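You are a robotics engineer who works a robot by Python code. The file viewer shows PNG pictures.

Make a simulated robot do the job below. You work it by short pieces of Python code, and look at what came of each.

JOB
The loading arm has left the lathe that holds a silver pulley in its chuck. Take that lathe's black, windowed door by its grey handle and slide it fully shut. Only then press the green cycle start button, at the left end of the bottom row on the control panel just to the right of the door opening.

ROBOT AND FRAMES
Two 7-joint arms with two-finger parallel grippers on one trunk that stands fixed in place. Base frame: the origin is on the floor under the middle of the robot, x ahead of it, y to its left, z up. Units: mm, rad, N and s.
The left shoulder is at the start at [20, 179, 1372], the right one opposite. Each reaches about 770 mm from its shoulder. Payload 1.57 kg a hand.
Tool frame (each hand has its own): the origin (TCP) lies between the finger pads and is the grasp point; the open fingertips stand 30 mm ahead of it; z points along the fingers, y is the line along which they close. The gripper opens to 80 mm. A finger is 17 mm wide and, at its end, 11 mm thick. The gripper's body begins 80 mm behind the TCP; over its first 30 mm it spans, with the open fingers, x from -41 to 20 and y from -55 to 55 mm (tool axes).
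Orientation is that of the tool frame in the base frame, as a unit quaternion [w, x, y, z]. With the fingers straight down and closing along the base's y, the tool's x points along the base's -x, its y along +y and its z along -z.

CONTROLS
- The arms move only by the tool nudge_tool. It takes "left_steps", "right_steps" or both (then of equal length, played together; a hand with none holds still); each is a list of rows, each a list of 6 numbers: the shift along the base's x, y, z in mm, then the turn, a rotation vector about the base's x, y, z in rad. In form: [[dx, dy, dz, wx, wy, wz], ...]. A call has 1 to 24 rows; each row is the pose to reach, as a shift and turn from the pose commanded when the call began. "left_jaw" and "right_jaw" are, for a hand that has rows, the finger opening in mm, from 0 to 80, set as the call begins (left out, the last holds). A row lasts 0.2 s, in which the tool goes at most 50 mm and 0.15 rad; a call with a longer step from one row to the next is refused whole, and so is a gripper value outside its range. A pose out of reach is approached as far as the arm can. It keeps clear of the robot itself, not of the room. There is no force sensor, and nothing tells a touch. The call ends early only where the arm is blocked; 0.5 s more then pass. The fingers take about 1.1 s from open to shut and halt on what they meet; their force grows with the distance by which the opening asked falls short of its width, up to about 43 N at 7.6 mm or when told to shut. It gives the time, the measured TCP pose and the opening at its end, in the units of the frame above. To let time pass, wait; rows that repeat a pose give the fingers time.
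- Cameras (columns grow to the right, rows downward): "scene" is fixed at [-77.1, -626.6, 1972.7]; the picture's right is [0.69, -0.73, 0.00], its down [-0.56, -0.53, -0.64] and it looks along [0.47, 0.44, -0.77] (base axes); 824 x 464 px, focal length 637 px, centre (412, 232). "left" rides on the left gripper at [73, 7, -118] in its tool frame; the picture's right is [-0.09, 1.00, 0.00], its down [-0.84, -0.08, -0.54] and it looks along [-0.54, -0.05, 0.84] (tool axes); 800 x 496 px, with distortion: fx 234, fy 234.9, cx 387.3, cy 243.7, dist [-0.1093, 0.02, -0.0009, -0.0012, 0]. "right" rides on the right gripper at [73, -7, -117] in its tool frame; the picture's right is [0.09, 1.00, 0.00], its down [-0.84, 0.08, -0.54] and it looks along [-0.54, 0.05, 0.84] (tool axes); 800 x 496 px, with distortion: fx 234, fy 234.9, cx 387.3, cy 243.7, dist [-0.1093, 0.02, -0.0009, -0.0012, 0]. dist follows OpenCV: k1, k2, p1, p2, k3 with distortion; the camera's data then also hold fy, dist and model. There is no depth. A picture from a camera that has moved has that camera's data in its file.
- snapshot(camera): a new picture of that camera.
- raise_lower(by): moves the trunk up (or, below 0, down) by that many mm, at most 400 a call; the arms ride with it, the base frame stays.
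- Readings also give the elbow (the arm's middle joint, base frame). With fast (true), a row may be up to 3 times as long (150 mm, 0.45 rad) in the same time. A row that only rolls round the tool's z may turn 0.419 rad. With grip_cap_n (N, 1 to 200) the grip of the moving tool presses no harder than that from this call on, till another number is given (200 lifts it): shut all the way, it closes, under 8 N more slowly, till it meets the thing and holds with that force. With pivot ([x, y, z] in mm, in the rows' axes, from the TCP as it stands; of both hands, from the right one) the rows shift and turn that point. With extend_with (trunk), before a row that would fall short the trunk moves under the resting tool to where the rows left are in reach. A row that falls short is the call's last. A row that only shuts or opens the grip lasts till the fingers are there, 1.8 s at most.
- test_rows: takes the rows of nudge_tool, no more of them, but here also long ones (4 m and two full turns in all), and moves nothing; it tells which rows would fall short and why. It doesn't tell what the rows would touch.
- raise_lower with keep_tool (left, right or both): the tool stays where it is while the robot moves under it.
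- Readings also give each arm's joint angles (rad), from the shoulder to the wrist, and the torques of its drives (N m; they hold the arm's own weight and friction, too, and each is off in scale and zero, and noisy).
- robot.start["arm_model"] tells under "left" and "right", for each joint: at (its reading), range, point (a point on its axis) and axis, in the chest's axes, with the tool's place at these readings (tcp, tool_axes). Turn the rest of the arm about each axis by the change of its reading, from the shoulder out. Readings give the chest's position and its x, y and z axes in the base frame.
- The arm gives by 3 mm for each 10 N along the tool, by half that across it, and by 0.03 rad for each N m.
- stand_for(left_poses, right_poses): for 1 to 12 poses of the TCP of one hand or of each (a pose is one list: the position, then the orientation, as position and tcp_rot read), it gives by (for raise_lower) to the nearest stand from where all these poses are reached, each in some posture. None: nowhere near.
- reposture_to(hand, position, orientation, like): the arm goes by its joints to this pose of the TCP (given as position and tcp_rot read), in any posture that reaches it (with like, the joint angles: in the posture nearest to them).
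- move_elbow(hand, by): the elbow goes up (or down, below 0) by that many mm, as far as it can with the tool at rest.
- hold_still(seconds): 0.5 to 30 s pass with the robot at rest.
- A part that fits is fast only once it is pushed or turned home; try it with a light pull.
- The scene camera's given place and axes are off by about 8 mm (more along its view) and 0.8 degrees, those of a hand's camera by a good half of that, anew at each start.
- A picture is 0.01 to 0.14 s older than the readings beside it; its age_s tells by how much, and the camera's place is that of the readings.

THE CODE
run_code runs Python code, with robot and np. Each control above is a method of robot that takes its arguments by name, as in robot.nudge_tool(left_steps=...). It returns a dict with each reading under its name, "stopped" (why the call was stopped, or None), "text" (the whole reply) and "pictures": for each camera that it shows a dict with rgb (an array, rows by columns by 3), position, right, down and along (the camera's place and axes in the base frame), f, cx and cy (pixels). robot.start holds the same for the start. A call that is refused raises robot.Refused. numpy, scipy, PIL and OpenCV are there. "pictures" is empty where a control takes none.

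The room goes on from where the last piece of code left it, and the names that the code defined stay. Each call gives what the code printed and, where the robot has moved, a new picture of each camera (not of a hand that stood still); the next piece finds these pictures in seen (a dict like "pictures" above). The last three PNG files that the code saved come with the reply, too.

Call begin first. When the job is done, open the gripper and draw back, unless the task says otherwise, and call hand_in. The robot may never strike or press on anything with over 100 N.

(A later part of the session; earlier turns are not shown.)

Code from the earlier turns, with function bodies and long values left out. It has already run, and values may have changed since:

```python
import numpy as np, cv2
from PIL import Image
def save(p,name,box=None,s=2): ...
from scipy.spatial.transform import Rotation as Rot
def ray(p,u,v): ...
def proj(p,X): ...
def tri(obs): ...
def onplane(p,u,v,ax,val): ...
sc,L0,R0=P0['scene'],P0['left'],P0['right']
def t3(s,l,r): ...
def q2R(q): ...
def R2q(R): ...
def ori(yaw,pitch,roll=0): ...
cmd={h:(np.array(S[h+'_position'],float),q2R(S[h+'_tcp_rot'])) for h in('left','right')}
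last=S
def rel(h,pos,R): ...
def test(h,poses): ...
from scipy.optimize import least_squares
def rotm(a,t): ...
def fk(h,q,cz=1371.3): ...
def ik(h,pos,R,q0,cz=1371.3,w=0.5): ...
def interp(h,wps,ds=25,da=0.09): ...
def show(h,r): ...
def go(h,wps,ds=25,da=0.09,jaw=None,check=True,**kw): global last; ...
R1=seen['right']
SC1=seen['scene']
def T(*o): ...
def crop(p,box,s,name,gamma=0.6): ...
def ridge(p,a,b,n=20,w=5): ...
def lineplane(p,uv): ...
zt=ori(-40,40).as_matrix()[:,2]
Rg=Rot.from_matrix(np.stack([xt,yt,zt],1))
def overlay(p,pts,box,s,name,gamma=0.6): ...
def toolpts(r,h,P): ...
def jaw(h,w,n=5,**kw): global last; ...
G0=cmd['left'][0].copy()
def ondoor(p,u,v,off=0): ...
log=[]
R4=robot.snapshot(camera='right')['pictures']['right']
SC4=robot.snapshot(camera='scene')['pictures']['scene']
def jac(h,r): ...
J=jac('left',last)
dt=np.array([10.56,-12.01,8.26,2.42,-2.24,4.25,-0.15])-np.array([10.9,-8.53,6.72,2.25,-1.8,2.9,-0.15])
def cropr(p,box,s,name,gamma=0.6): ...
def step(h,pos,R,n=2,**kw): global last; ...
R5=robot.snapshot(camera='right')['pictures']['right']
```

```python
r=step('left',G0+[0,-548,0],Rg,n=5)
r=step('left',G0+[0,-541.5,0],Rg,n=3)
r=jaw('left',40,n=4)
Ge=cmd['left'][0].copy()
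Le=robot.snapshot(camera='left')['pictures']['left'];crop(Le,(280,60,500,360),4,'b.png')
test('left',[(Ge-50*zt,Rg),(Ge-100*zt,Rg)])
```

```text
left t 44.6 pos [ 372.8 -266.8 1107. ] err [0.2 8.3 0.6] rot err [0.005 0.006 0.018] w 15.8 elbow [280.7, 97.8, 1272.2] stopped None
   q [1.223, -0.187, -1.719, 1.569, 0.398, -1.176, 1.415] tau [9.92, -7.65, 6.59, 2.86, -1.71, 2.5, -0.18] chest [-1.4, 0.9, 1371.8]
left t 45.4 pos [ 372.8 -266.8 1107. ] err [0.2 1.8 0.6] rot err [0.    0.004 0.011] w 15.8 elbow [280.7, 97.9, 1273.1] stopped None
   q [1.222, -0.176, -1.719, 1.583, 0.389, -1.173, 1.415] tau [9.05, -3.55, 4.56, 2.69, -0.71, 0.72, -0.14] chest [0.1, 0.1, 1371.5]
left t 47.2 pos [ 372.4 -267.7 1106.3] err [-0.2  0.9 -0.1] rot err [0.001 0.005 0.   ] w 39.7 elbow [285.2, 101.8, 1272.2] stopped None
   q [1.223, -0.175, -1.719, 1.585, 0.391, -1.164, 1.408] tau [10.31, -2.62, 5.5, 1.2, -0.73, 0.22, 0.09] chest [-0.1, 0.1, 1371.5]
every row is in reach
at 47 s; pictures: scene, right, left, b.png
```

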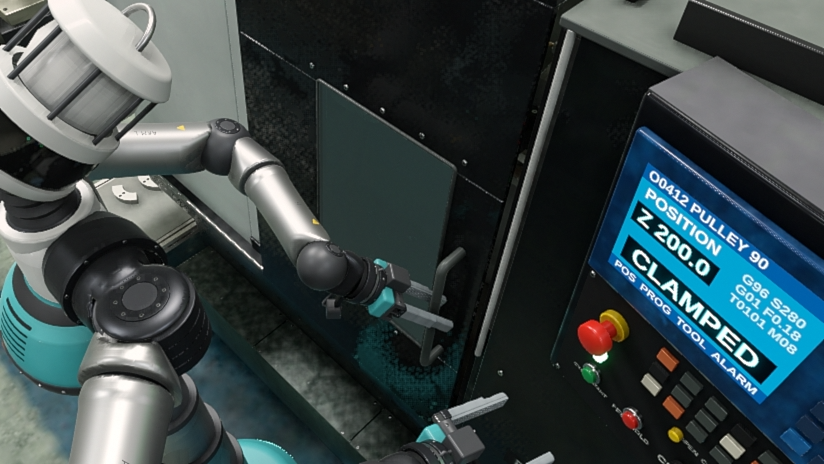

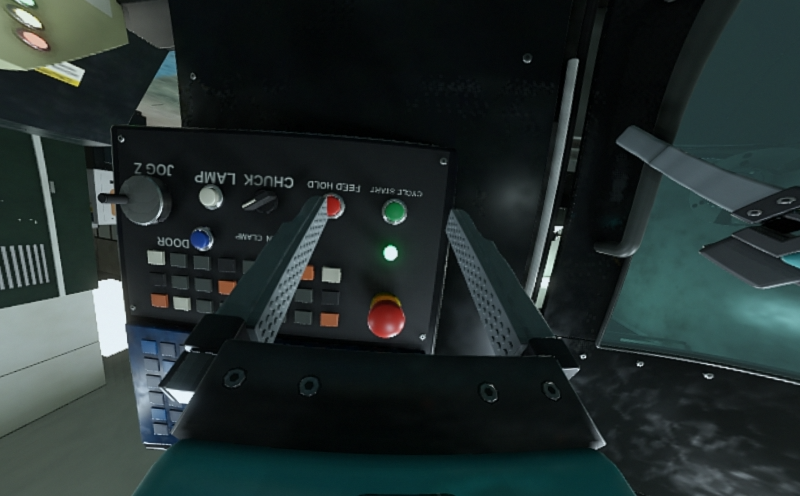

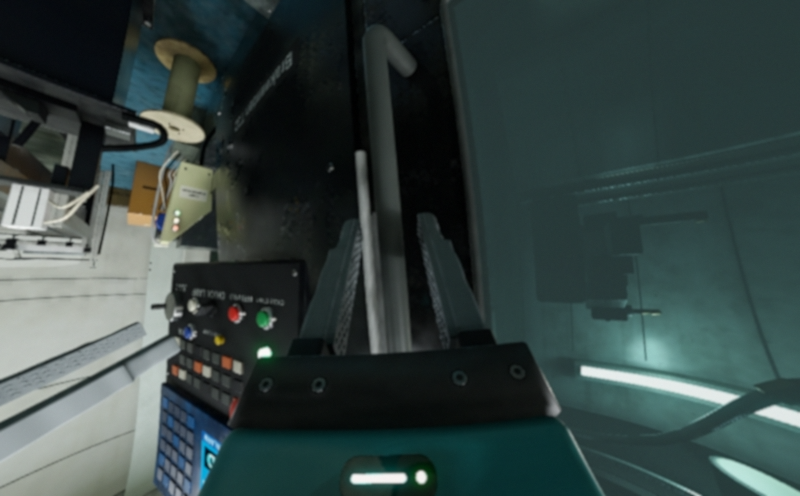

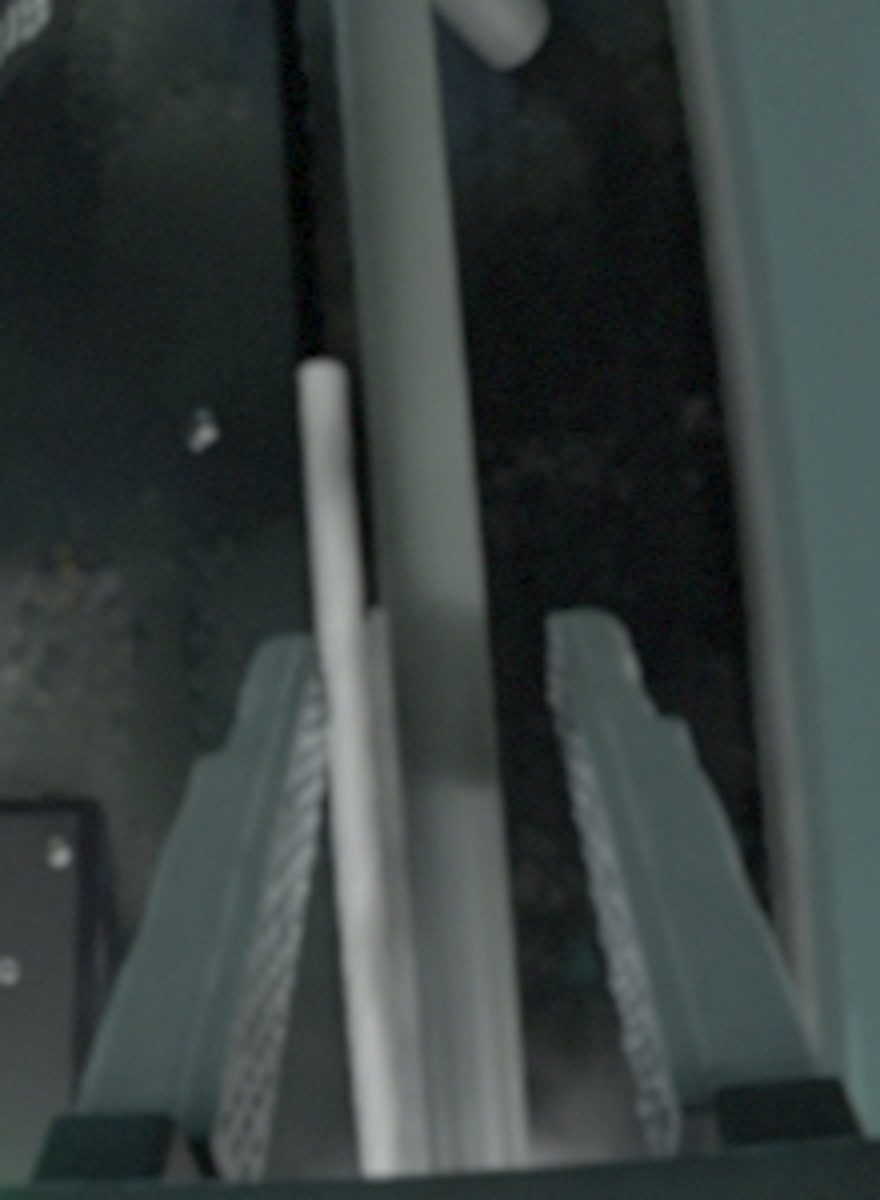

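```python
r=go('left',[(Ge-50*zt,Rg)],ds=8)
r=go('left',[(Ge-90*zt,Rg)],ds=12)
Lf=robot.snapshot(camera='left')['pictures']['left']
test('left',[([320,-100,1130],Rg),([320,-20,1100],Rg)])
test('right',[([265,-420,1150],ori(-7,25)),([275,-330,1120],ori(0,25))])
```

```text
left t 49.1 pos [ 343.1 -243.8 1138.8] err [-0.2  0.2  0.2] rot err [-0.001  0.001  0.003] w 39.7 elbow [294.2, 117.5, 1279.4] stopped None
   q [1.257, -0.106, -1.677, 1.815, 0.41, -1.325, 1.442] tau [10.24, -1.8, 5.85, 1.37, -0.68, 0.08, 0.04] chest [-0.1, 0.1, 1371.5]
left t 50.3 pos [ 320.3 -225.2 1164.3] err [ 0.5 -0.9  0. ] rot err [-0.001  0.001  0.003] w 39.7 elbow [296.2, 131.2, 1290.9] stopped None
   q [1.295, -0.073, -1.648, 1.974, 0.443, -1.442, 1.48] tau [9.63, -1.36, 5.62, 1.54, -0.71, 0.03, 0.03] chest [-0.3, -0.7, 1373.6]
every row is in reach
every row is in reach
at 50 s; pictures: scene, left
```

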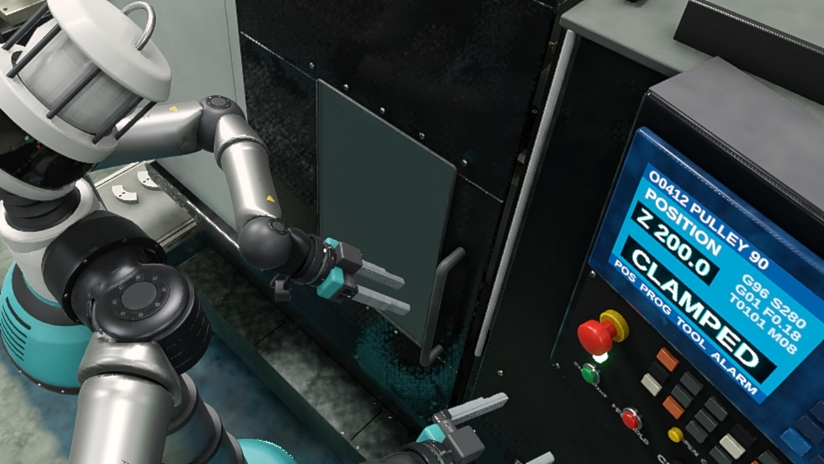

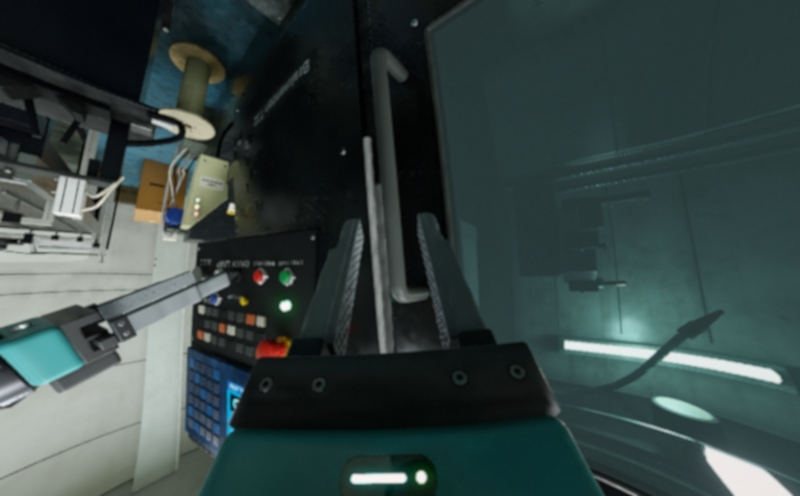

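```python
r=go('left',[([320,-100,1130],Rg),([320,-20,1100],Rg)],ds=20)
r=go('right',[([265,-420,1150],ori(-7,25))],ds=20)
R6=robot.snapshot(camera='right')['pictures']['right']
r=go('right',[([275,-320,1120],ori(0,25))],ds=20)
R7=robot.snapshot(camera='right')['pictures']['right']
cropr(R7,(250,0,550,360),4,'a.png',0.5);crop(Lf,(320,30,460,360),4,'b.png',0.5)
```

```text
left t 53.1 pos [ 318.5  -19.4 1099.8] err [-1.5  0.6 -0.2] rot err [-0.001  0.001  0.003] w 39.7 elbow [244.4, 346.8, 1282.7] stopped None
   q [1.218, 0.695, -1.89, 2.447, 0.119, -1.164, 1.47] tau [8.35, 0.14, 3.8, 1.97, -0.72, 0.16, 0.07] chest [-0.5, -0.3, 1373.9]
right t 54.6 pos [ 267.4 -417.1 1147.7] err [ 2.4  2.9 -2.3] rot err [ 0.    -0.009 -0.006] w 80.1 elbow [-184.6, -374.2, 1299.0] stopped None
   q [1.845, 2.489, -2.26, 2.379, -2.588, 0.281, -2.613] tau [-2.01, -1.79, 3.8, 4.5, -0.12, -1.16, -0.16] chest [-0.3, -0.6, 1373.9]
NOT MOVED: right hand would fall short: row 1 (row 1: joint 2, 3, 4 at its end (1 is at the shoulder); short by 8.0 mm and 0.0 rad; the last pose is in reach with the trunk moved by 50.0 mm; with extend_with the robot looks for a place from which the rows are in reach)
at 55 s; pictures: scene, right, left, a.png, b.png
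```

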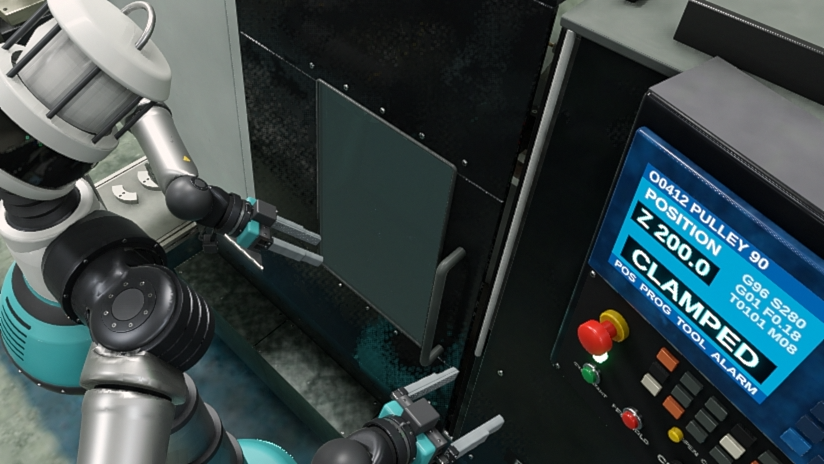

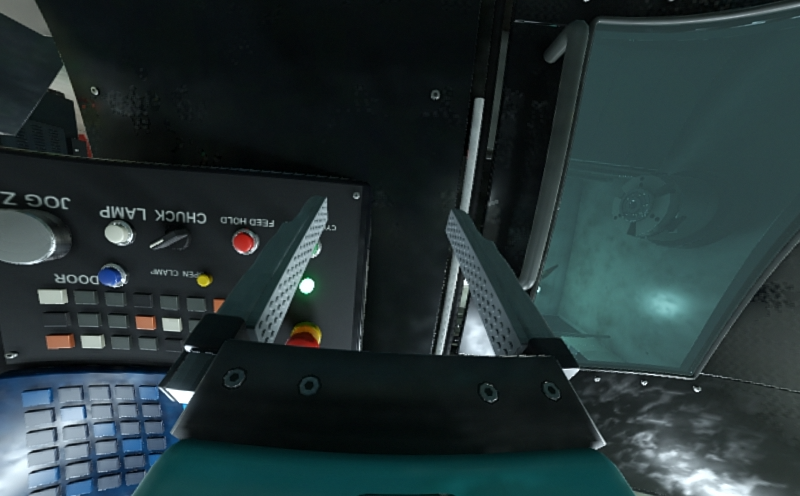

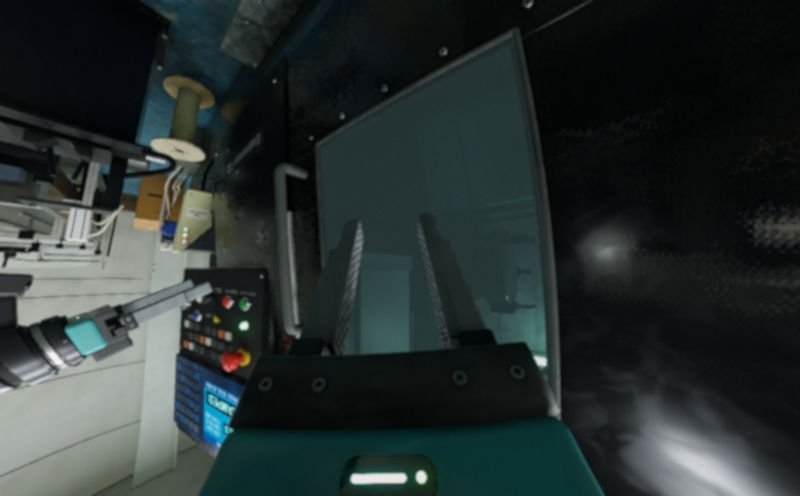

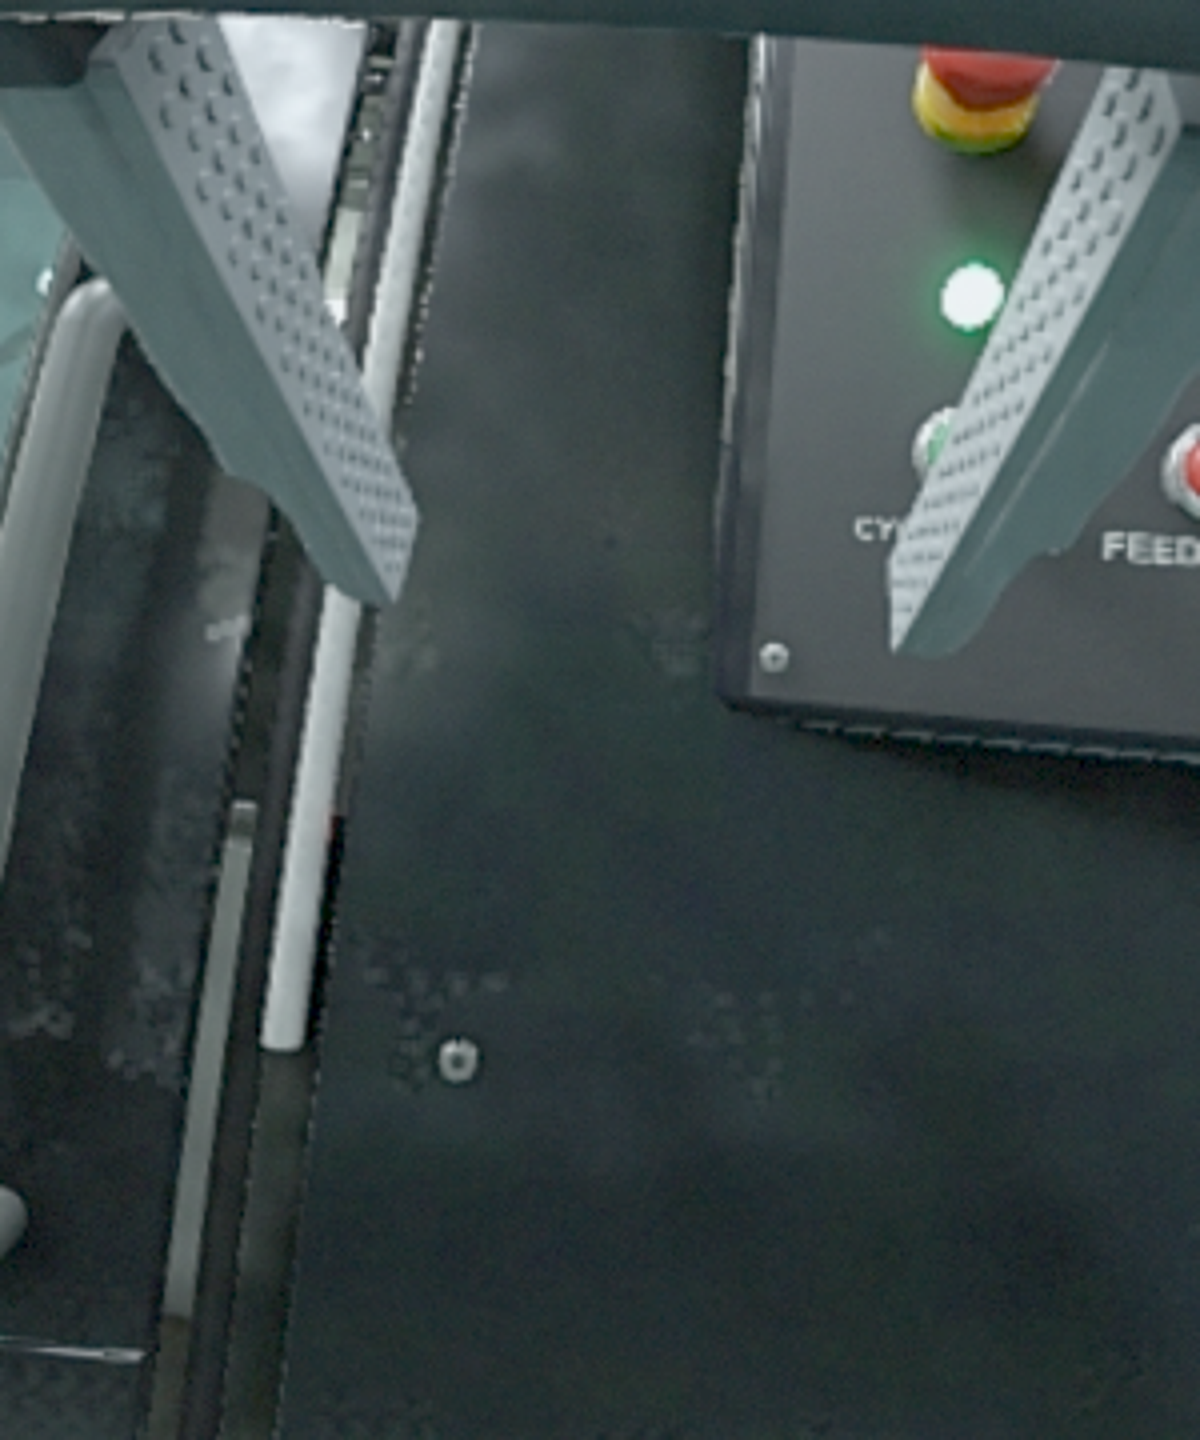

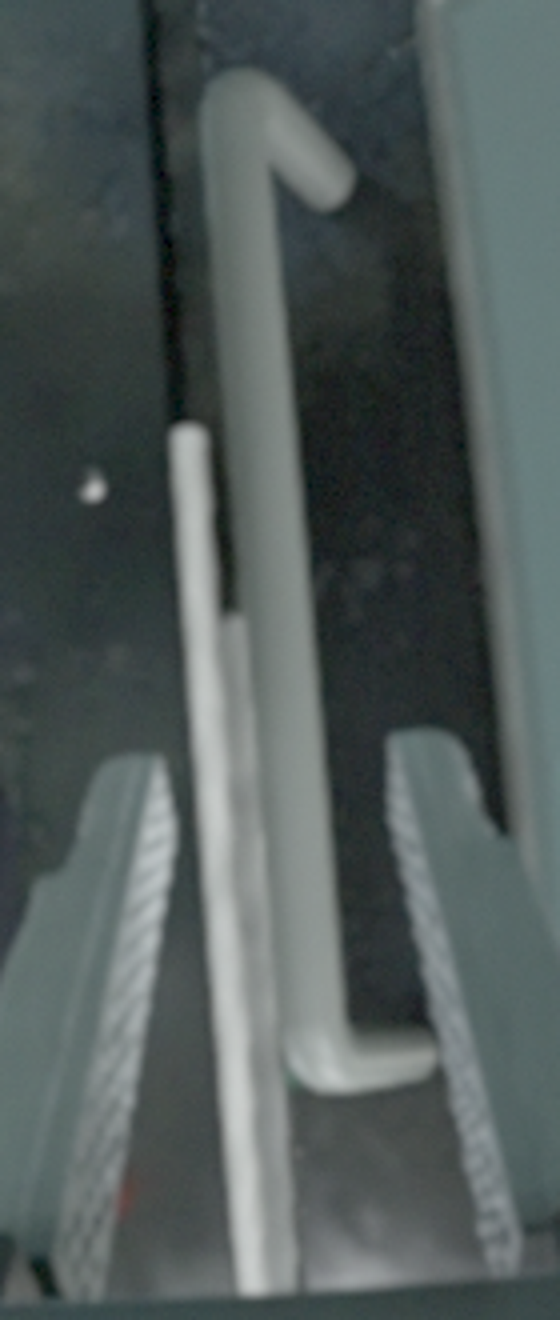

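```python
SC6=robot.snapshot(camera='scene')['pictures']['scene']
print('now: left edge',ondoor(SC6,242,35),ondoor(SC6,250,170),'right edge',ondoor(SC6,503,202),'window',ondoor(SC6,317,79),ondoor(SC6,456,168))
SCb=SC1
print('open: opening left edge',ondoor(SCb,285,200,20),ondoor(SCb,275,30,20),'door right edge',ondoor(SCb,258,38))
for P,R in (([285,-330,1060],ori(0,25)),([290,-315,1040],ori(0,25)),([290,-330,1080],ori(-10,25)),([290,-340,1080],ori(-15,20)),([290,-340,1100],ori(-15,15))):
    print(P,'cam',(np.array(P)+R.apply([73,-7,-117])).round(),end=' ');test('right',[(P,R)])
```

```text
now: left edge [ 448.   289.1 1319. ] [408.6 319.2 987. ] right edge [ 448.  -306.3 1318.4] window [ 448.9   84.6 1326.5] [ 448.7 -218.8 1325.1]
open: opening left edge [423.7 227.4 946.3] [ 471.7  216.4 1349.9] door right edge [ 449.8  240.5 1333.7]
[285, -330, 1060] cam [ 148. -337. 1043.] right hand would fall short: row 1 (row 1: joint 2, 3 at its end (1 is at the shoulder); short by 51.0 mm and 0.035 rad; another posture of the arm reaches the last pose; with extend_with the robot looks for a place from which the rows are in reach)
[290, -315, 1040] cam [ 153. -322. 1023.] right hand would fall short: row 1 (row 1: joint 2, 3 at its end (1 is at the shoulder); short by 78.0 mm and 0.07 rad; another posture of the arm reaches the last pose; with extend_with the robot looks for a place from which the rows are in reach)
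[290, -330, 1080] cam [ 154. -313. 1063.] right hand would fall short: row 1 (row 1: joint 2, 5 at its end (1 is at the shoulder); short by 60.0 mm and 0.035 rad; another posture of the arm reaches the last pose; with extend_with the robot looks for a place from which the rows are in reach)
[290, -340, 1080] cam [ 158. -312. 1051.] right hand would fall short: row 1 (row 1: joint 2, 5 at its end (1 is at the shoulder); short by 73.0 mm and 0.105 rad; another posture of the arm reaches the last pose; with extend_with the robot looks for a place from which the rows are in reach)
[290, -340, 1100] cam [ 161. -313. 1060.] right hand would fall short: row 1 (row 1: joint 2, 5 at its end (1 is at the shoulder); short by 69.0 mm and 0.157 rad; another posture of the arm reaches the last pose; with extend_with the robot looks for a place from which the rows are in reach)
at 55 s; pictures: scene
```

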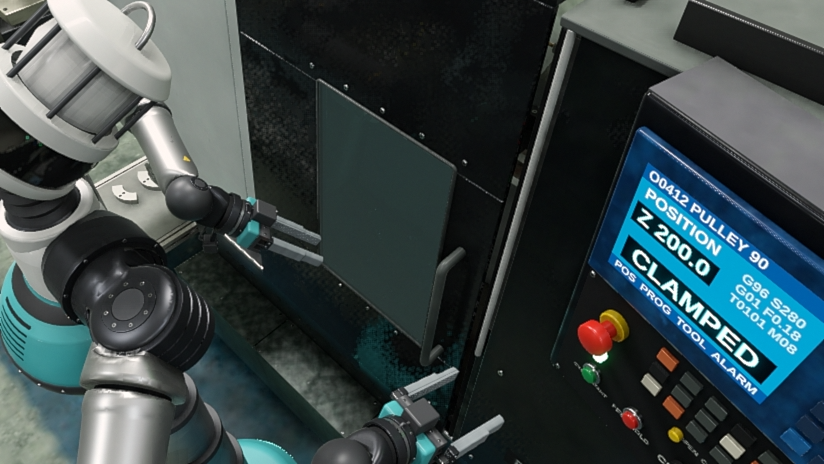

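```python
r=go('right',[([260,-470,1210],ori(-10,45)),([270,-420,1290],ori(-5,70)),([295,-312,1350],ori(0,68))],ds=20)
if r:
    R8=robot.snapshot(camera='right')['pictures']['right'];print(R8['position'])
    cropr(R8,(280,60,520,360),4,'a.png',0.5)
```

```text
right t 58.2 pos [ 295.3 -310.1 1349.5] err [ 0.3  1.9 -0.5] rot err [-0.004  0.002 -0.003] w 80.1 elbow [-10.7, -447.6, 1486.7] stopped None
   q [0.501, 1.972, 0.0, 2.262, -1.183, 1.417, -2.505] tau [3.1, 9.01, 3.44, -3.6, -0.17, -0.35, -0.18] chest [-0.2, -0.7, 1373.1]
[ 182.4 -317.3 1431.4]
at 58 s; pictures: scene, right, a.png
```

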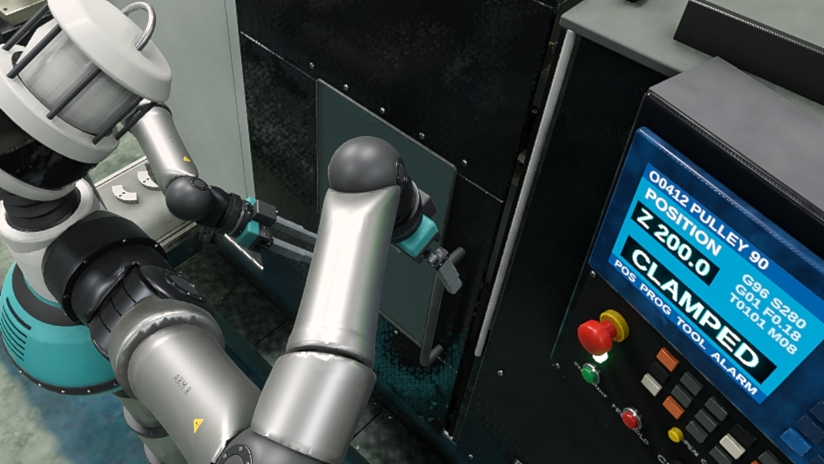

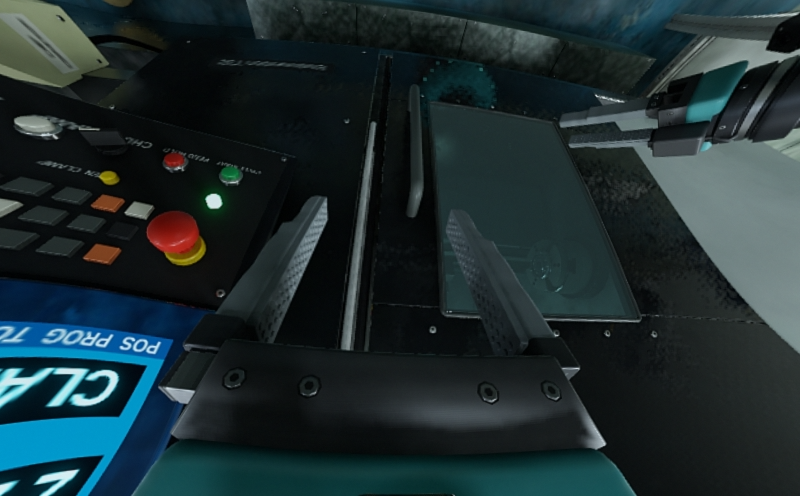

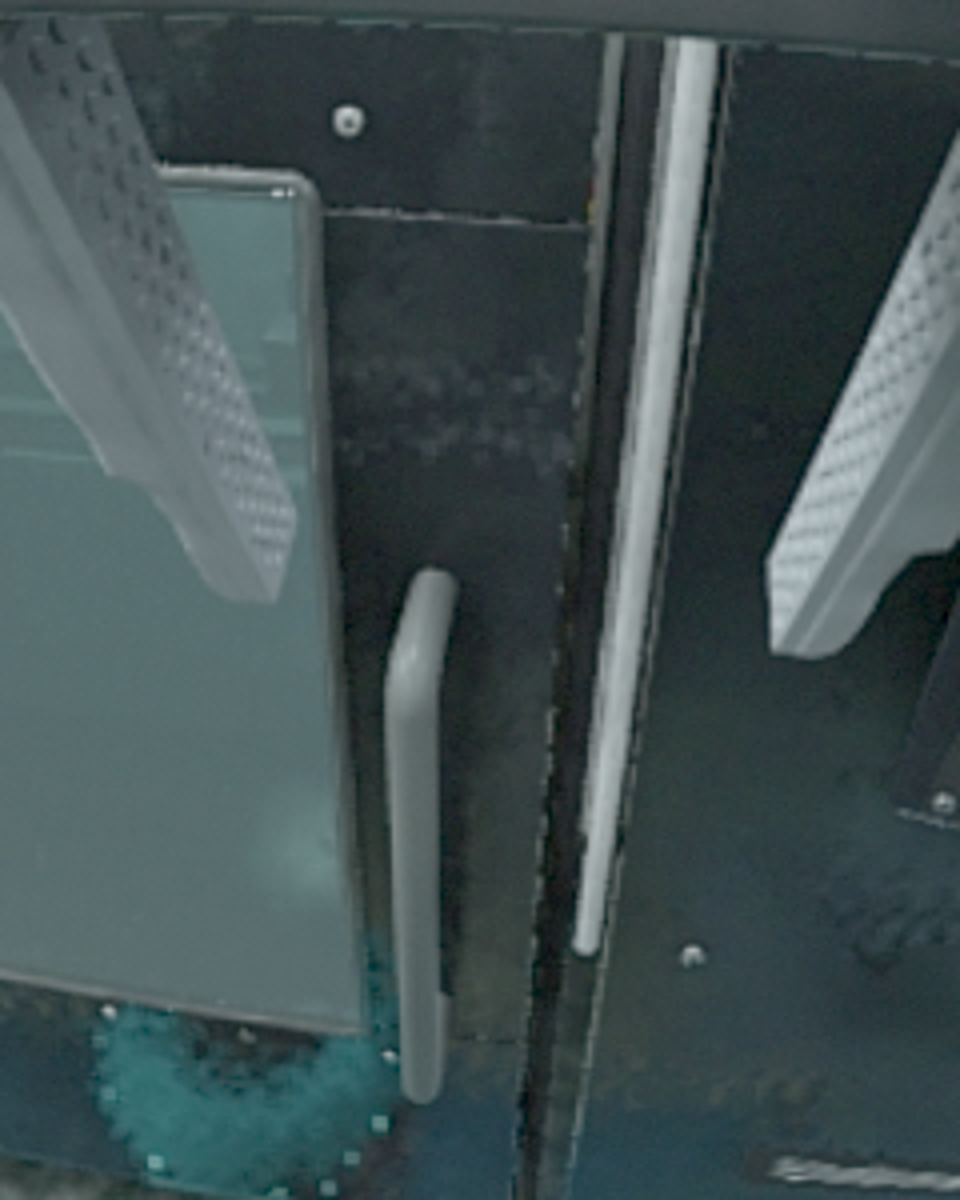

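```python
poses={}
def snap(name,h='right'):
    r=robot.snapshot(camera=h);p=r['pictures'][h];poses[name]=(p,np.array(r[h+'_position']),q2R(r[h+'_tcp_rot']));return p
snap('R8')
r=go('right',[([270,-420,1290],ori(-5,70)),([260,-480,1230],ori(-14,50))],ds=20)
R9=snap('R9')
r=go('right',[([275,-505,1185],ori(-14,15))],ds=20)
R10=snap('R10')
crop(R8,(80,100,360,320),5,'a.png');crop(R9,(220,60,500,280),5,'b.png');crop(R10,(220,100,500,320),5,'c.png')
```

```text
Traceback (most recent call last):
  File "code29", line 5, in <module>
    snap('R8')
    ~~~~^^^^^^
  File "code29", line 4, in snap
    r=robot.snapshot(camera=h);p=r['pictures'][h];poses[name]=(p,np.array(r[h+'_position']),q2R(r[h+'_tcp_rot']));return p
                                                                          ~^^^^^^^^^^^^^^^
KeyError: 'right_position'
at 58 s; pictures: none, as the robot has not moved
```

```python
def snap(name,h='right'):
    return robot.snapshot(camera=h)['pictures'][h]
r=go('right',[([270,-420,1290],ori(-5,70)),([260,-480,1230],ori(-14,50))],ds=20)
R9=snap('R9');r9=last
r=go('right',[([275,-505,1185],ori(-14,15))],ds=20)
R10=snap('R10');r10=last
crop(R8,(80,100,360,320),5,'a.png');crop(R9,(220,60,500,280),5,'b.png');crop(R10,(220,100,500,320),5,'c.png')
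```

```text
right t 61.0 pos [ 259.9 -478.7 1230. ] err [-0.1  1.3  0. ] rot err [-0.004 -0.003  0.002] w 80.1 elbow [-128.1, -414.5, 1459.4] stopped None
   q [1.1, 2.295, -1.316, 2.269, -1.662, 0.621, -2.751] tau [-0.45, 6.91, 4.59, -0.42, -0.28, -0.65, -0.08] chest [-0.3, -0.5, 1373.1]
right t 62.9 pos [ 275.9 -504.3 1183. ] err [ 0.9  0.7 -2. ] rot err [-0.001 -0.004  0.001] w 80.1 elbow [-175.6, -380.4, 1292.4] stopped None
   q [1.892, 2.461, -2.162, 2.168, -2.567, 0.108, -2.557] tau [-1.42, -2.46, 4.7, 3.56, -0.2, -1.17, -0.17] chest [-0.3, -0.6, 1373.1]
at 63 s; pictures: scene, right, a.png, b.png, c.png
```

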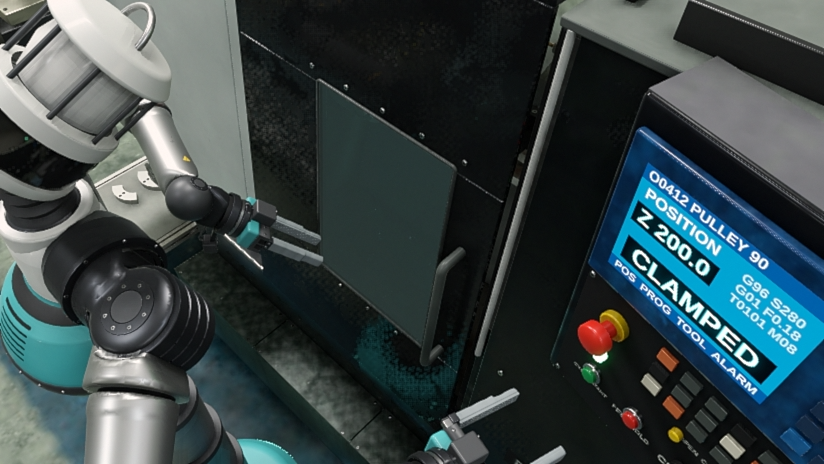

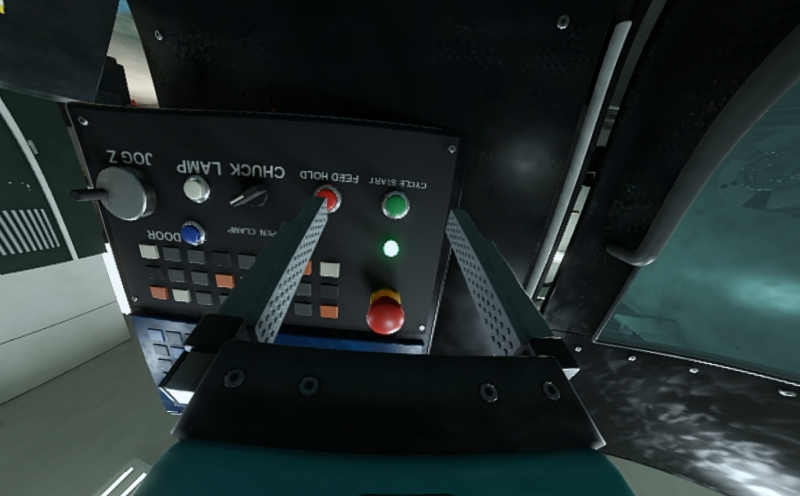

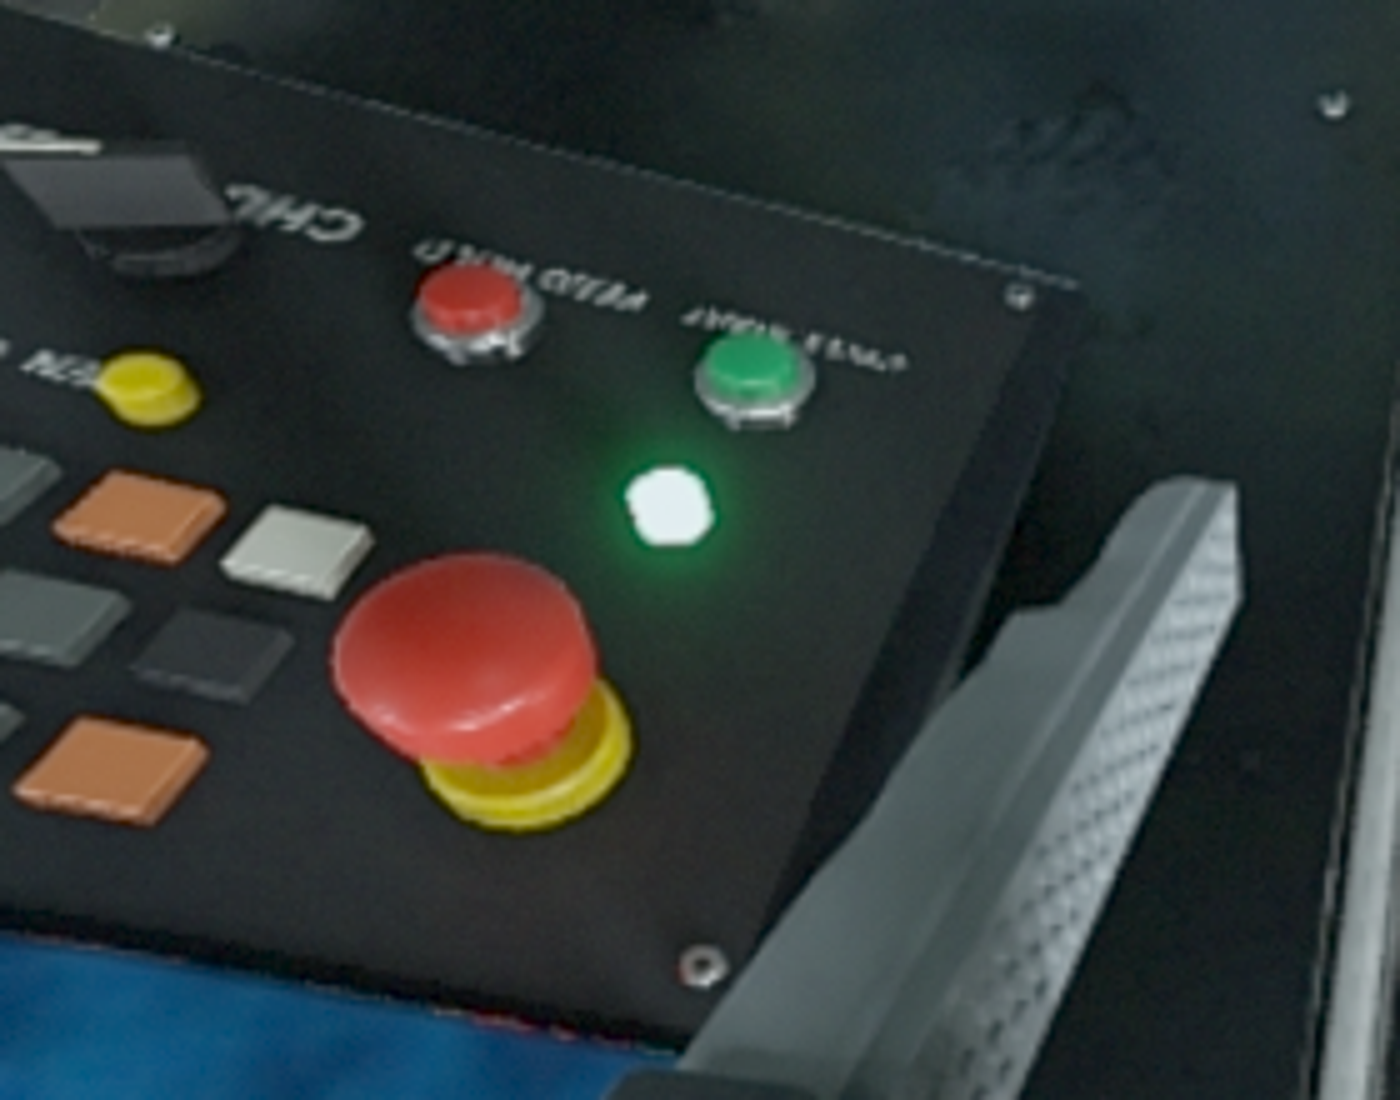

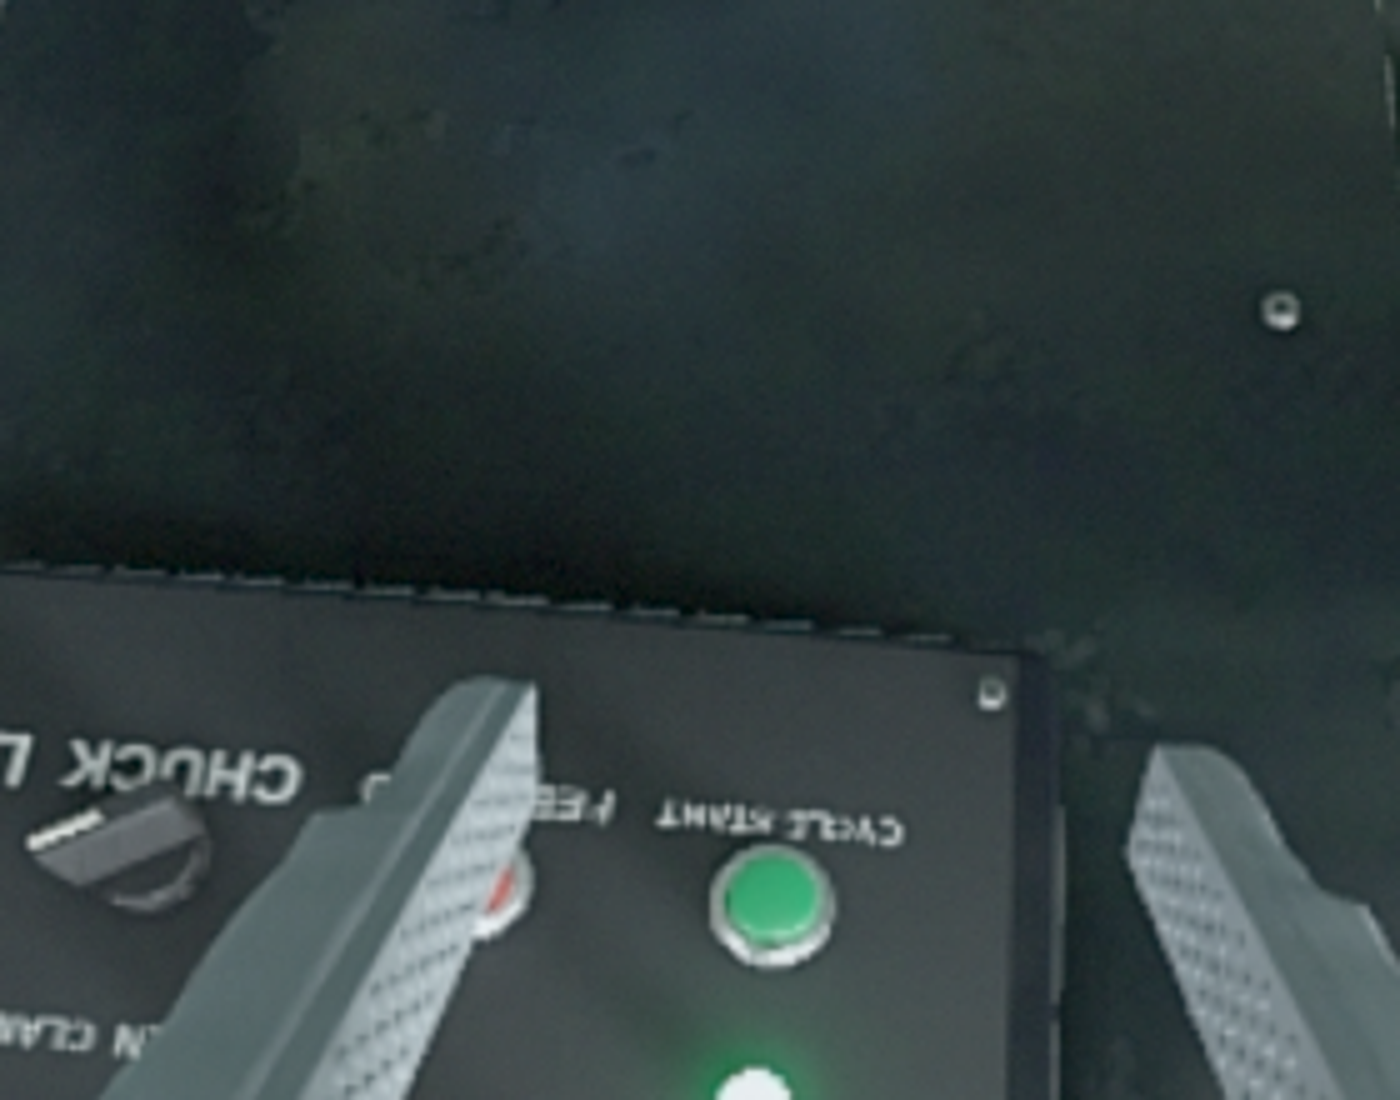

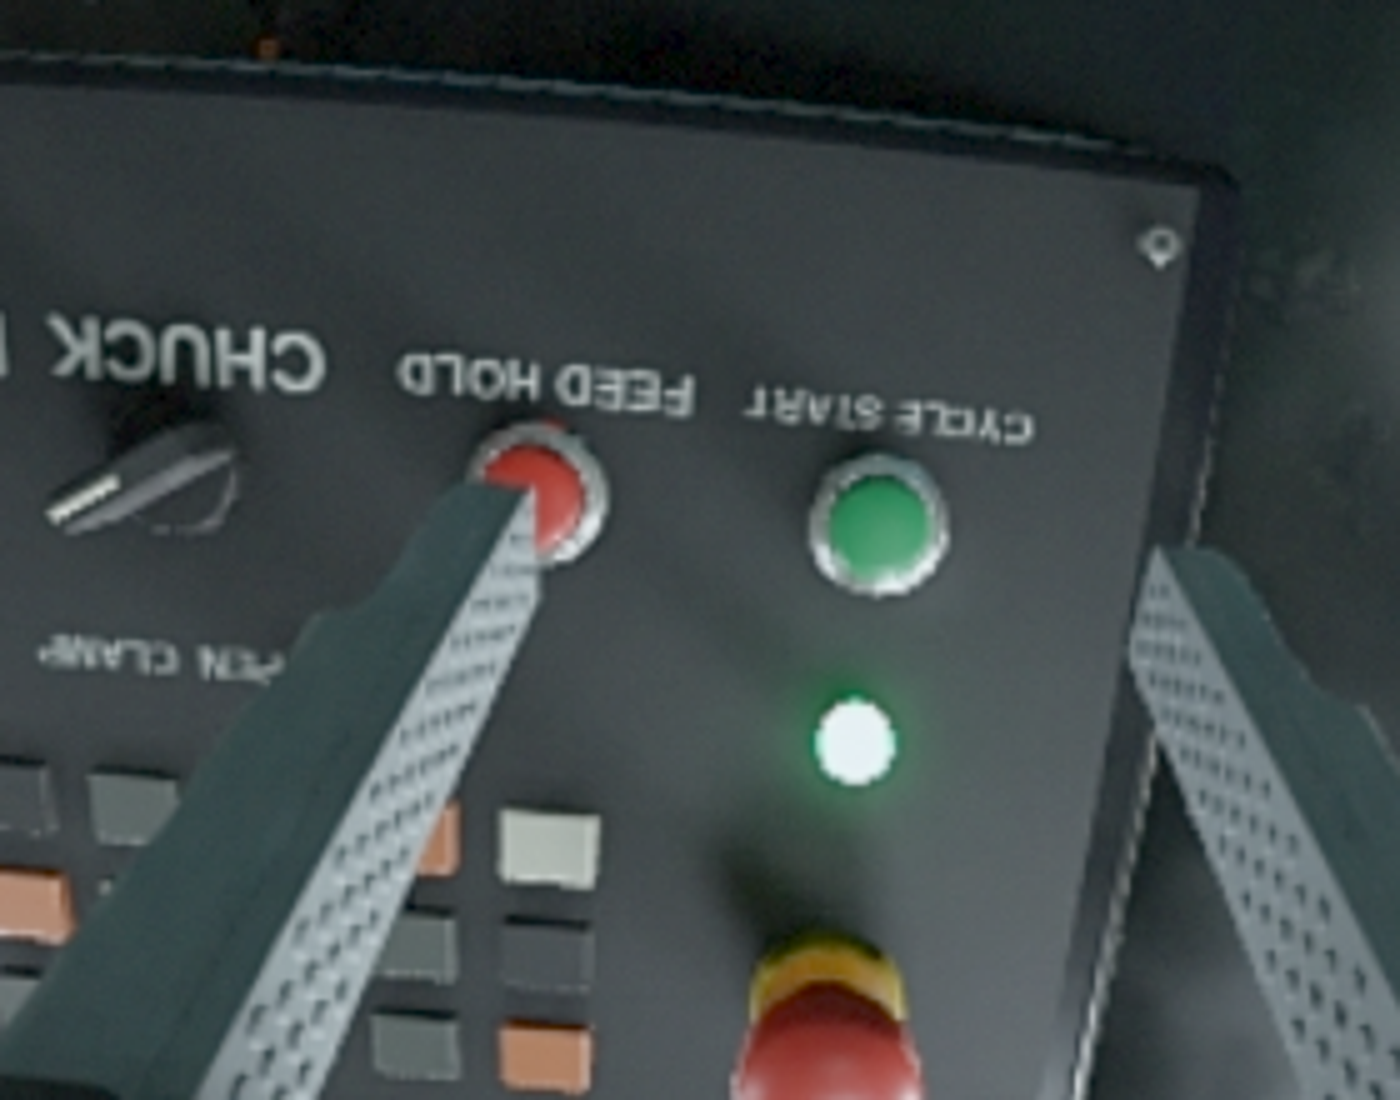

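```python
c8=lambda u,v:(R8,80+u/5-.5,100+v/5-.5)
c9=lambda u,v:(R9,220+u/5-.5,60+v/5-.5)
c10=lambda u,v:(R10,220+u/5-.5,100+v/5-.5)
c1=lambda u,v:(R1,470-u/4-.5,360-v/4-.5)
c6=lambda u,v:(R6,550-u/4-.5,360-v/4-.5)
c0=lambda u,v:(R0,u/4-.5,v/4-.5)
F={'green':[c8(752,364),c9(771,890),c10(880,527),c1(303,592),c0(1035,927)],
'sLL':[c8(1019,296),c9(991,693),c10(1160,245),c1(107,795),c6(774,657)],
'sUL':[c8(702,966),c1(190,93),(R10,421.5,328)],
'wall':[c8(1333,104),c9(1281,311),c6(458,1061),(R1,527,58),(R10,562.5,22),(R0,356.5,199)],
'sLR':[c8(161,37),c1(1395,885),(R10,83,120),c0(290,633)],
'sUR':[c1(1345,210),(R10,134,299),(R6,11,355)],
'lamp':[c8(669,506),c10(854,742),c1(318,429),c6(972,297),c0(968,1013)]}
for k,o in F.items(): print(k,tri(o))
def corr(p,x):
    M=np.stack([p['right'],p['down'],p['along']],1);q=dict(p)
    q['position']=p['position']+M@x[:3];M2=M@Rot.from_rotvec(x[3:6]).as_matrix()
    q['right'],q['down'],q['along']=M2.T;return q
names=list(F)
def res(x):
    o=[x[:3]/3.5,x[3:6]/0.006]
    for i,k in enumerate(names):
        for p,u,v in F[k]: o.append((proj(corr(p,x),x[6+3*i:9+3*i])[0]-[u,v])/0.8)
    return np.concatenate(o)
sol=least_squares(res,np.r_[np.zeros(6),np.concatenate([tri(F[k])[0] for k in names])],x_scale=np.r_[1,1,1,.003,.003,.003,np.ones(3*len(names))])
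xc=sol.x[:6];print('mount',xc.round(4),'rms',np.sqrt((sol.fun[6:]**2).mean())*.8)
cov=np.linalg.inv(sol.jac.T@sol.jac);print('sd',np.sqrt(np.diag(cov))[:9].round(3))
X={k:sol.x[6+3*i:9+3*i] for i,k in enumerate(names)}
for k in X: print(k,X[k].round(1))
Q=np.array([X[k] for k in('sLL','sUL','sLR','sUR')]);n=np.linalg.svd(Q-Q.mean(0))[2][-1];n*=np.sign(n[0]);print('inward normal',n,np.degrees(np.arctan2(n[1],n[0])),np.degrees(-np.arcsin(n[2])),'button height',(Q.mean(0)-X['green'])@n)
fp=[[x,y,30] for x in (8.5,-8.5) for y in (-40,40)]
print('nominal',(proj(R10,toolpts(r10,'right',fp))+.5-[220,100])*5)
print('corr',(proj(corr(R10,xc),toolpts(r10,'right',fp))+.5-[220,100])*5)
```

```text
green (array([ 394.5, -524.8, 1182.9]), [3.1, 1.2, 3.8, 2.6, 4.7])
sLL (array([ 413.2, -472.8, 1117.6]), [3.6, 2.7, 2.5, 1.5, 1.6])
sUL (array([ 414.6, -473.9, 1344.8]), [2.9, 1.5, 1.4])
wall (array([ 403.8, -390.5,  999.4]), [2.5, 2.7, 3.0, 2.4, 2.7, 5.5])
sLR (array([ 310.5, -801.6, 1120.9]), [72.9, 23.6, 21.5, 45.4])
sUR (array([ 318.4, -873.7, 1341.7]), [2.2, 0.8, 1.4])
lamp (array([ 400.1, -526.9, 1233.3]), [3.2, 3.0, 3.4, 0.9, 4.6])
mount [ 1.55366e+01  4.68120e+01  2.74543e+01  1.78900e-01 -1.06900e-01
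 -1.33000e-02] rms 10.554213134976374
sd [2.763e+00 1.514e+00 9.780e-01 4.000e-03 3.000e-03 2.000e-03 1.143e+00
 3.019e+00 1.096e+00]
green [ 379.3 -533.  1191.9]
sLL [ 390.4 -483.9 1130.3]
sUL [ 445.1 -497.9 1338.7]
wall [ 360.1 -407.4 1040.9]
sLR [ 330.  -995.1 1063.6]
sUR [ 308.3 -869.6 1342.4]
lamp [ 398.6 -539.3 1234.6]
inward normal [ 0.97861076 -0.2055473   0.00844268] -11.861968443420425 -0.4837354487571579 button height 26.310009643983705
nominal [[ 554.49383828  509.31713893]
 [1128.4923608   558.26824114]
 [ 558.75925838  618.93389297]
 [1103.44293895  662.95741196]]
corr [[ 538.46401349  321.56516051]
 [1168.23942103  362.07189895]
 [ 542.86573102  453.35532112]
 [1149.00343846  497.6084262 ]]
at 63 s; pictures: none, as the robot has not moved
```

```python
F['sLR']=[c1(1395,885),(R10,83,120)]
F['wall2']=[c8(161,37),c0(290,633),(R1,193,76),(R10,158,35),(R6,94,91)]
print(tri(F['wall2']))
del F['sLR']
names=list(F)
sol=least_squares(res,np.r_[np.zeros(6),np.concatenate([tri(F[k])[0] for k in names])],x_scale=np.r_[1,1,1,.003,.003,.003,np.ones(3*len(names))],loss='soft_l1')
xc=sol.x[:6];rr=res(sol.x);print('mount',xc.round(4),'rms',np.sqrt((rr[6:]**2).mean())*.8,'max',np.abs(rr[6:]).max()*.8)
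cov=np.linalg.inv(sol.jac.T@sol.jac);print('sd',np.sqrt(np.diag(cov))[:9].round(3))
X={k:sol.x[6+3*i:9+3*i] for i,k in enumerate(names)}
for k in X: print(k,X[k].round(1))
Q=np.array([X[k] for k in('sLL','sUL','sUR')]);n=np.linalg.svd(Q-Q.mean(0))[2][-1];n*=np.sign(n[0]);print('inward normal',n,np.degrees(np.arctan2(n[1],n[0])),np.degrees(-np.arcsin(n[2])),'button height',(Q.mean(0)-X['green'])@n)
print('corr',(proj(corr(R10,xc),toolpts(r10,'right',fp))+.5-[220,100])*5)
```

```text
(array([ 376. , -856.1, 1023.3]), [19.8, 107.7, 27.9, 31.5, 30.8])
mount [-1.2597e+00  1.2318e+00  9.5019e+00 -6.0000e-04  6.2000e-03 -1.3900e-02] rms 10.882367579173877 max 83.08948875455542
sd [3.237e+00 1.862e+00 1.167e+00 5.000e-03 4.000e-03 3.000e-03 1.515e+00
 3.566e+00 1.476e+00]
green [ 400.6 -523.7 1184. ]
sLL [ 420.4 -473.9 1119.5]
sUL [ 420.8 -472.2 1344.4]
wall [ 411.3 -392.6  999.6]
sUR [ 325.2 -863.7 1346.5]
lamp [ 405.2 -524.4 1234.6]
wall2 [ 413.7 -867.3 1000.7]
inward normal [ 9.71478866e-01 -2.37126050e-01  2.22463645e-04] -13.716979696626163 -0.012746228043355338 button height 7.450746186608233
corr [[ 542.1799877   481.43575367]
 [1150.2533589   543.0650407 ]
 [ 545.42102363  598.94522483]
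 [1120.94626495  654.15926357]]
at 63 s; pictures: none, as the robot has not moved
```

```python
del F['wall2']
names=list(F)
sol=least_squares(res,np.r_[np.zeros(6),np.concatenate([tri(F[k])[0] for k in names])],x_scale=np.r_[1,1,1,.003,.003,.003,np.ones(3*len(names))])
xc=sol.x[:6];rr=res(sol.x);print('mount',xc.round(4),'rms',np.sqrt((rr[6:]**2).mean())*.8,'max',np.abs(rr[6:]).max()*.8)
cov=np.linalg.inv(sol.jac.T@sol.jac);print('sd',np.sqrt(np.diag(cov))[:9].round(3))
X={k:sol.x[6+3*i:9+3*i] for i,k in enumerate(names)}
for k in X: print(k,X[k].round(1))
Q=np.array([X[k] for k in('sLL','sUL','sUR')]);n=np.linalg.svd(Q-Q.mean(0))[2][-1];n*=np.sign(n[0]);print('inward normal',n,np.degrees(np.arctan2(n[1],n[0])),np.degrees(-np.arcsin(n[2])),'button height',(Q.mean(0)-X['green'])@n)
print('corr',(proj(corr(R10,xc),toolpts(r10,'right',fp))+.5-[220,100])*5)
print('seen: (532,487) (1159,548) (540,595) (1130,655)')
```

```text
mount [-2.0479e+00  6.3350e-01  8.5330e+00 -1.9000e-03  8.2000e-03 -1.0300e-02] rms 0.4820751820663919 max 1.538619193429895
sd [2.938e+00 1.760e+00 9.530e-01 5.000e-03 4.000e-03 3.000e-03 1.446e+00
 3.196e+00 1.345e+00]
green [ 399.6 -523.6 1183.8]
sLL [ 419.8 -473.7 1119.2]
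sUL [ 419.5 -472.6 1344.2]
wall [ 410.9 -391.9  999.3]
sUR [ 326.1 -867.  1345.9]
lamp [ 404.3 -524.6 1234.1]
inward normal [ 0.97310351 -0.23035114  0.00281378] -13.317799191302413 -0.1612176963106327 button height 8.075145573639636
corr [[ 546.60553575  486.90678141]
 [1151.08228177  546.12651704]
 [ 549.87516153  603.50164552]
 [1122.10255661  656.32991355]]
seen: (532,487) (1159,548) (540,595) (1130,655)
at 63 s; pictures: none, as the robot has not moved
```

```python
Bn=np.array([0.973,-0.230,0.]);Bn/=np.linalg.norm(Bn);Bc=X['green'].copy()
Rb=ori(-13.3,15)
tip=Rb.apply([-8,0,30])
def at(s): return Bc+[0,0,2.5]-tip+Bn*s
test('right',[(at(-25),Rb),(at(0),Rb),(at(12),Rb)])
r=jaw('right',0,n=3)
r=go('right',[(at(-25),Rb)],ds=12)
R11=snap('R11');r11=last
overlay(corr(R11,xc),[Bc]+list(toolpts(r11,'right',[[x,y,30] for x in (8.5,-8.5) for y in (-11,11)])),(310,140,470,300),6,'a.png')
crop(robot.snapshot(camera='scene')['pictures']['scene'],(500,290,700,464),6,'b.png')
```

```text
every row is in reach
right t 64.6 pos [ 274.8 -503.9 1182.3] err [-0.2  1.1 -2.7] rot err [-0.001 -0.007  0.001] w 0.2 elbow [-174.9, -383.5, 1290.7] stopped None
   q [1.888, 2.461, -2.161, 2.166, -2.566, 0.105, -2.559] tau [-1.64, -2.79, 4.74, 3.96, -0.14, -1.08, -0.13] chest [-0.1, 0.7, 1373.8]
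right t 66.4 pos [ 345.5 -508.7 1185.2] err [ 0.5  2.  -1.1] rot err [ 0.005 -0.001  0.001] w 0.2 elbow [-117.3, -415.2, 1262.1] stopped None
   q [2.136, 2.278, -2.279, 2.051, -2.601, 0.253, -2.519] tau [0.77, -5.35, 4.76, 3.77, -0.27, -1.04, -0.14] chest [-0.2, 0.7, 1373.8]
at 66 s; pictures: scene, right, a.png, b.png
```

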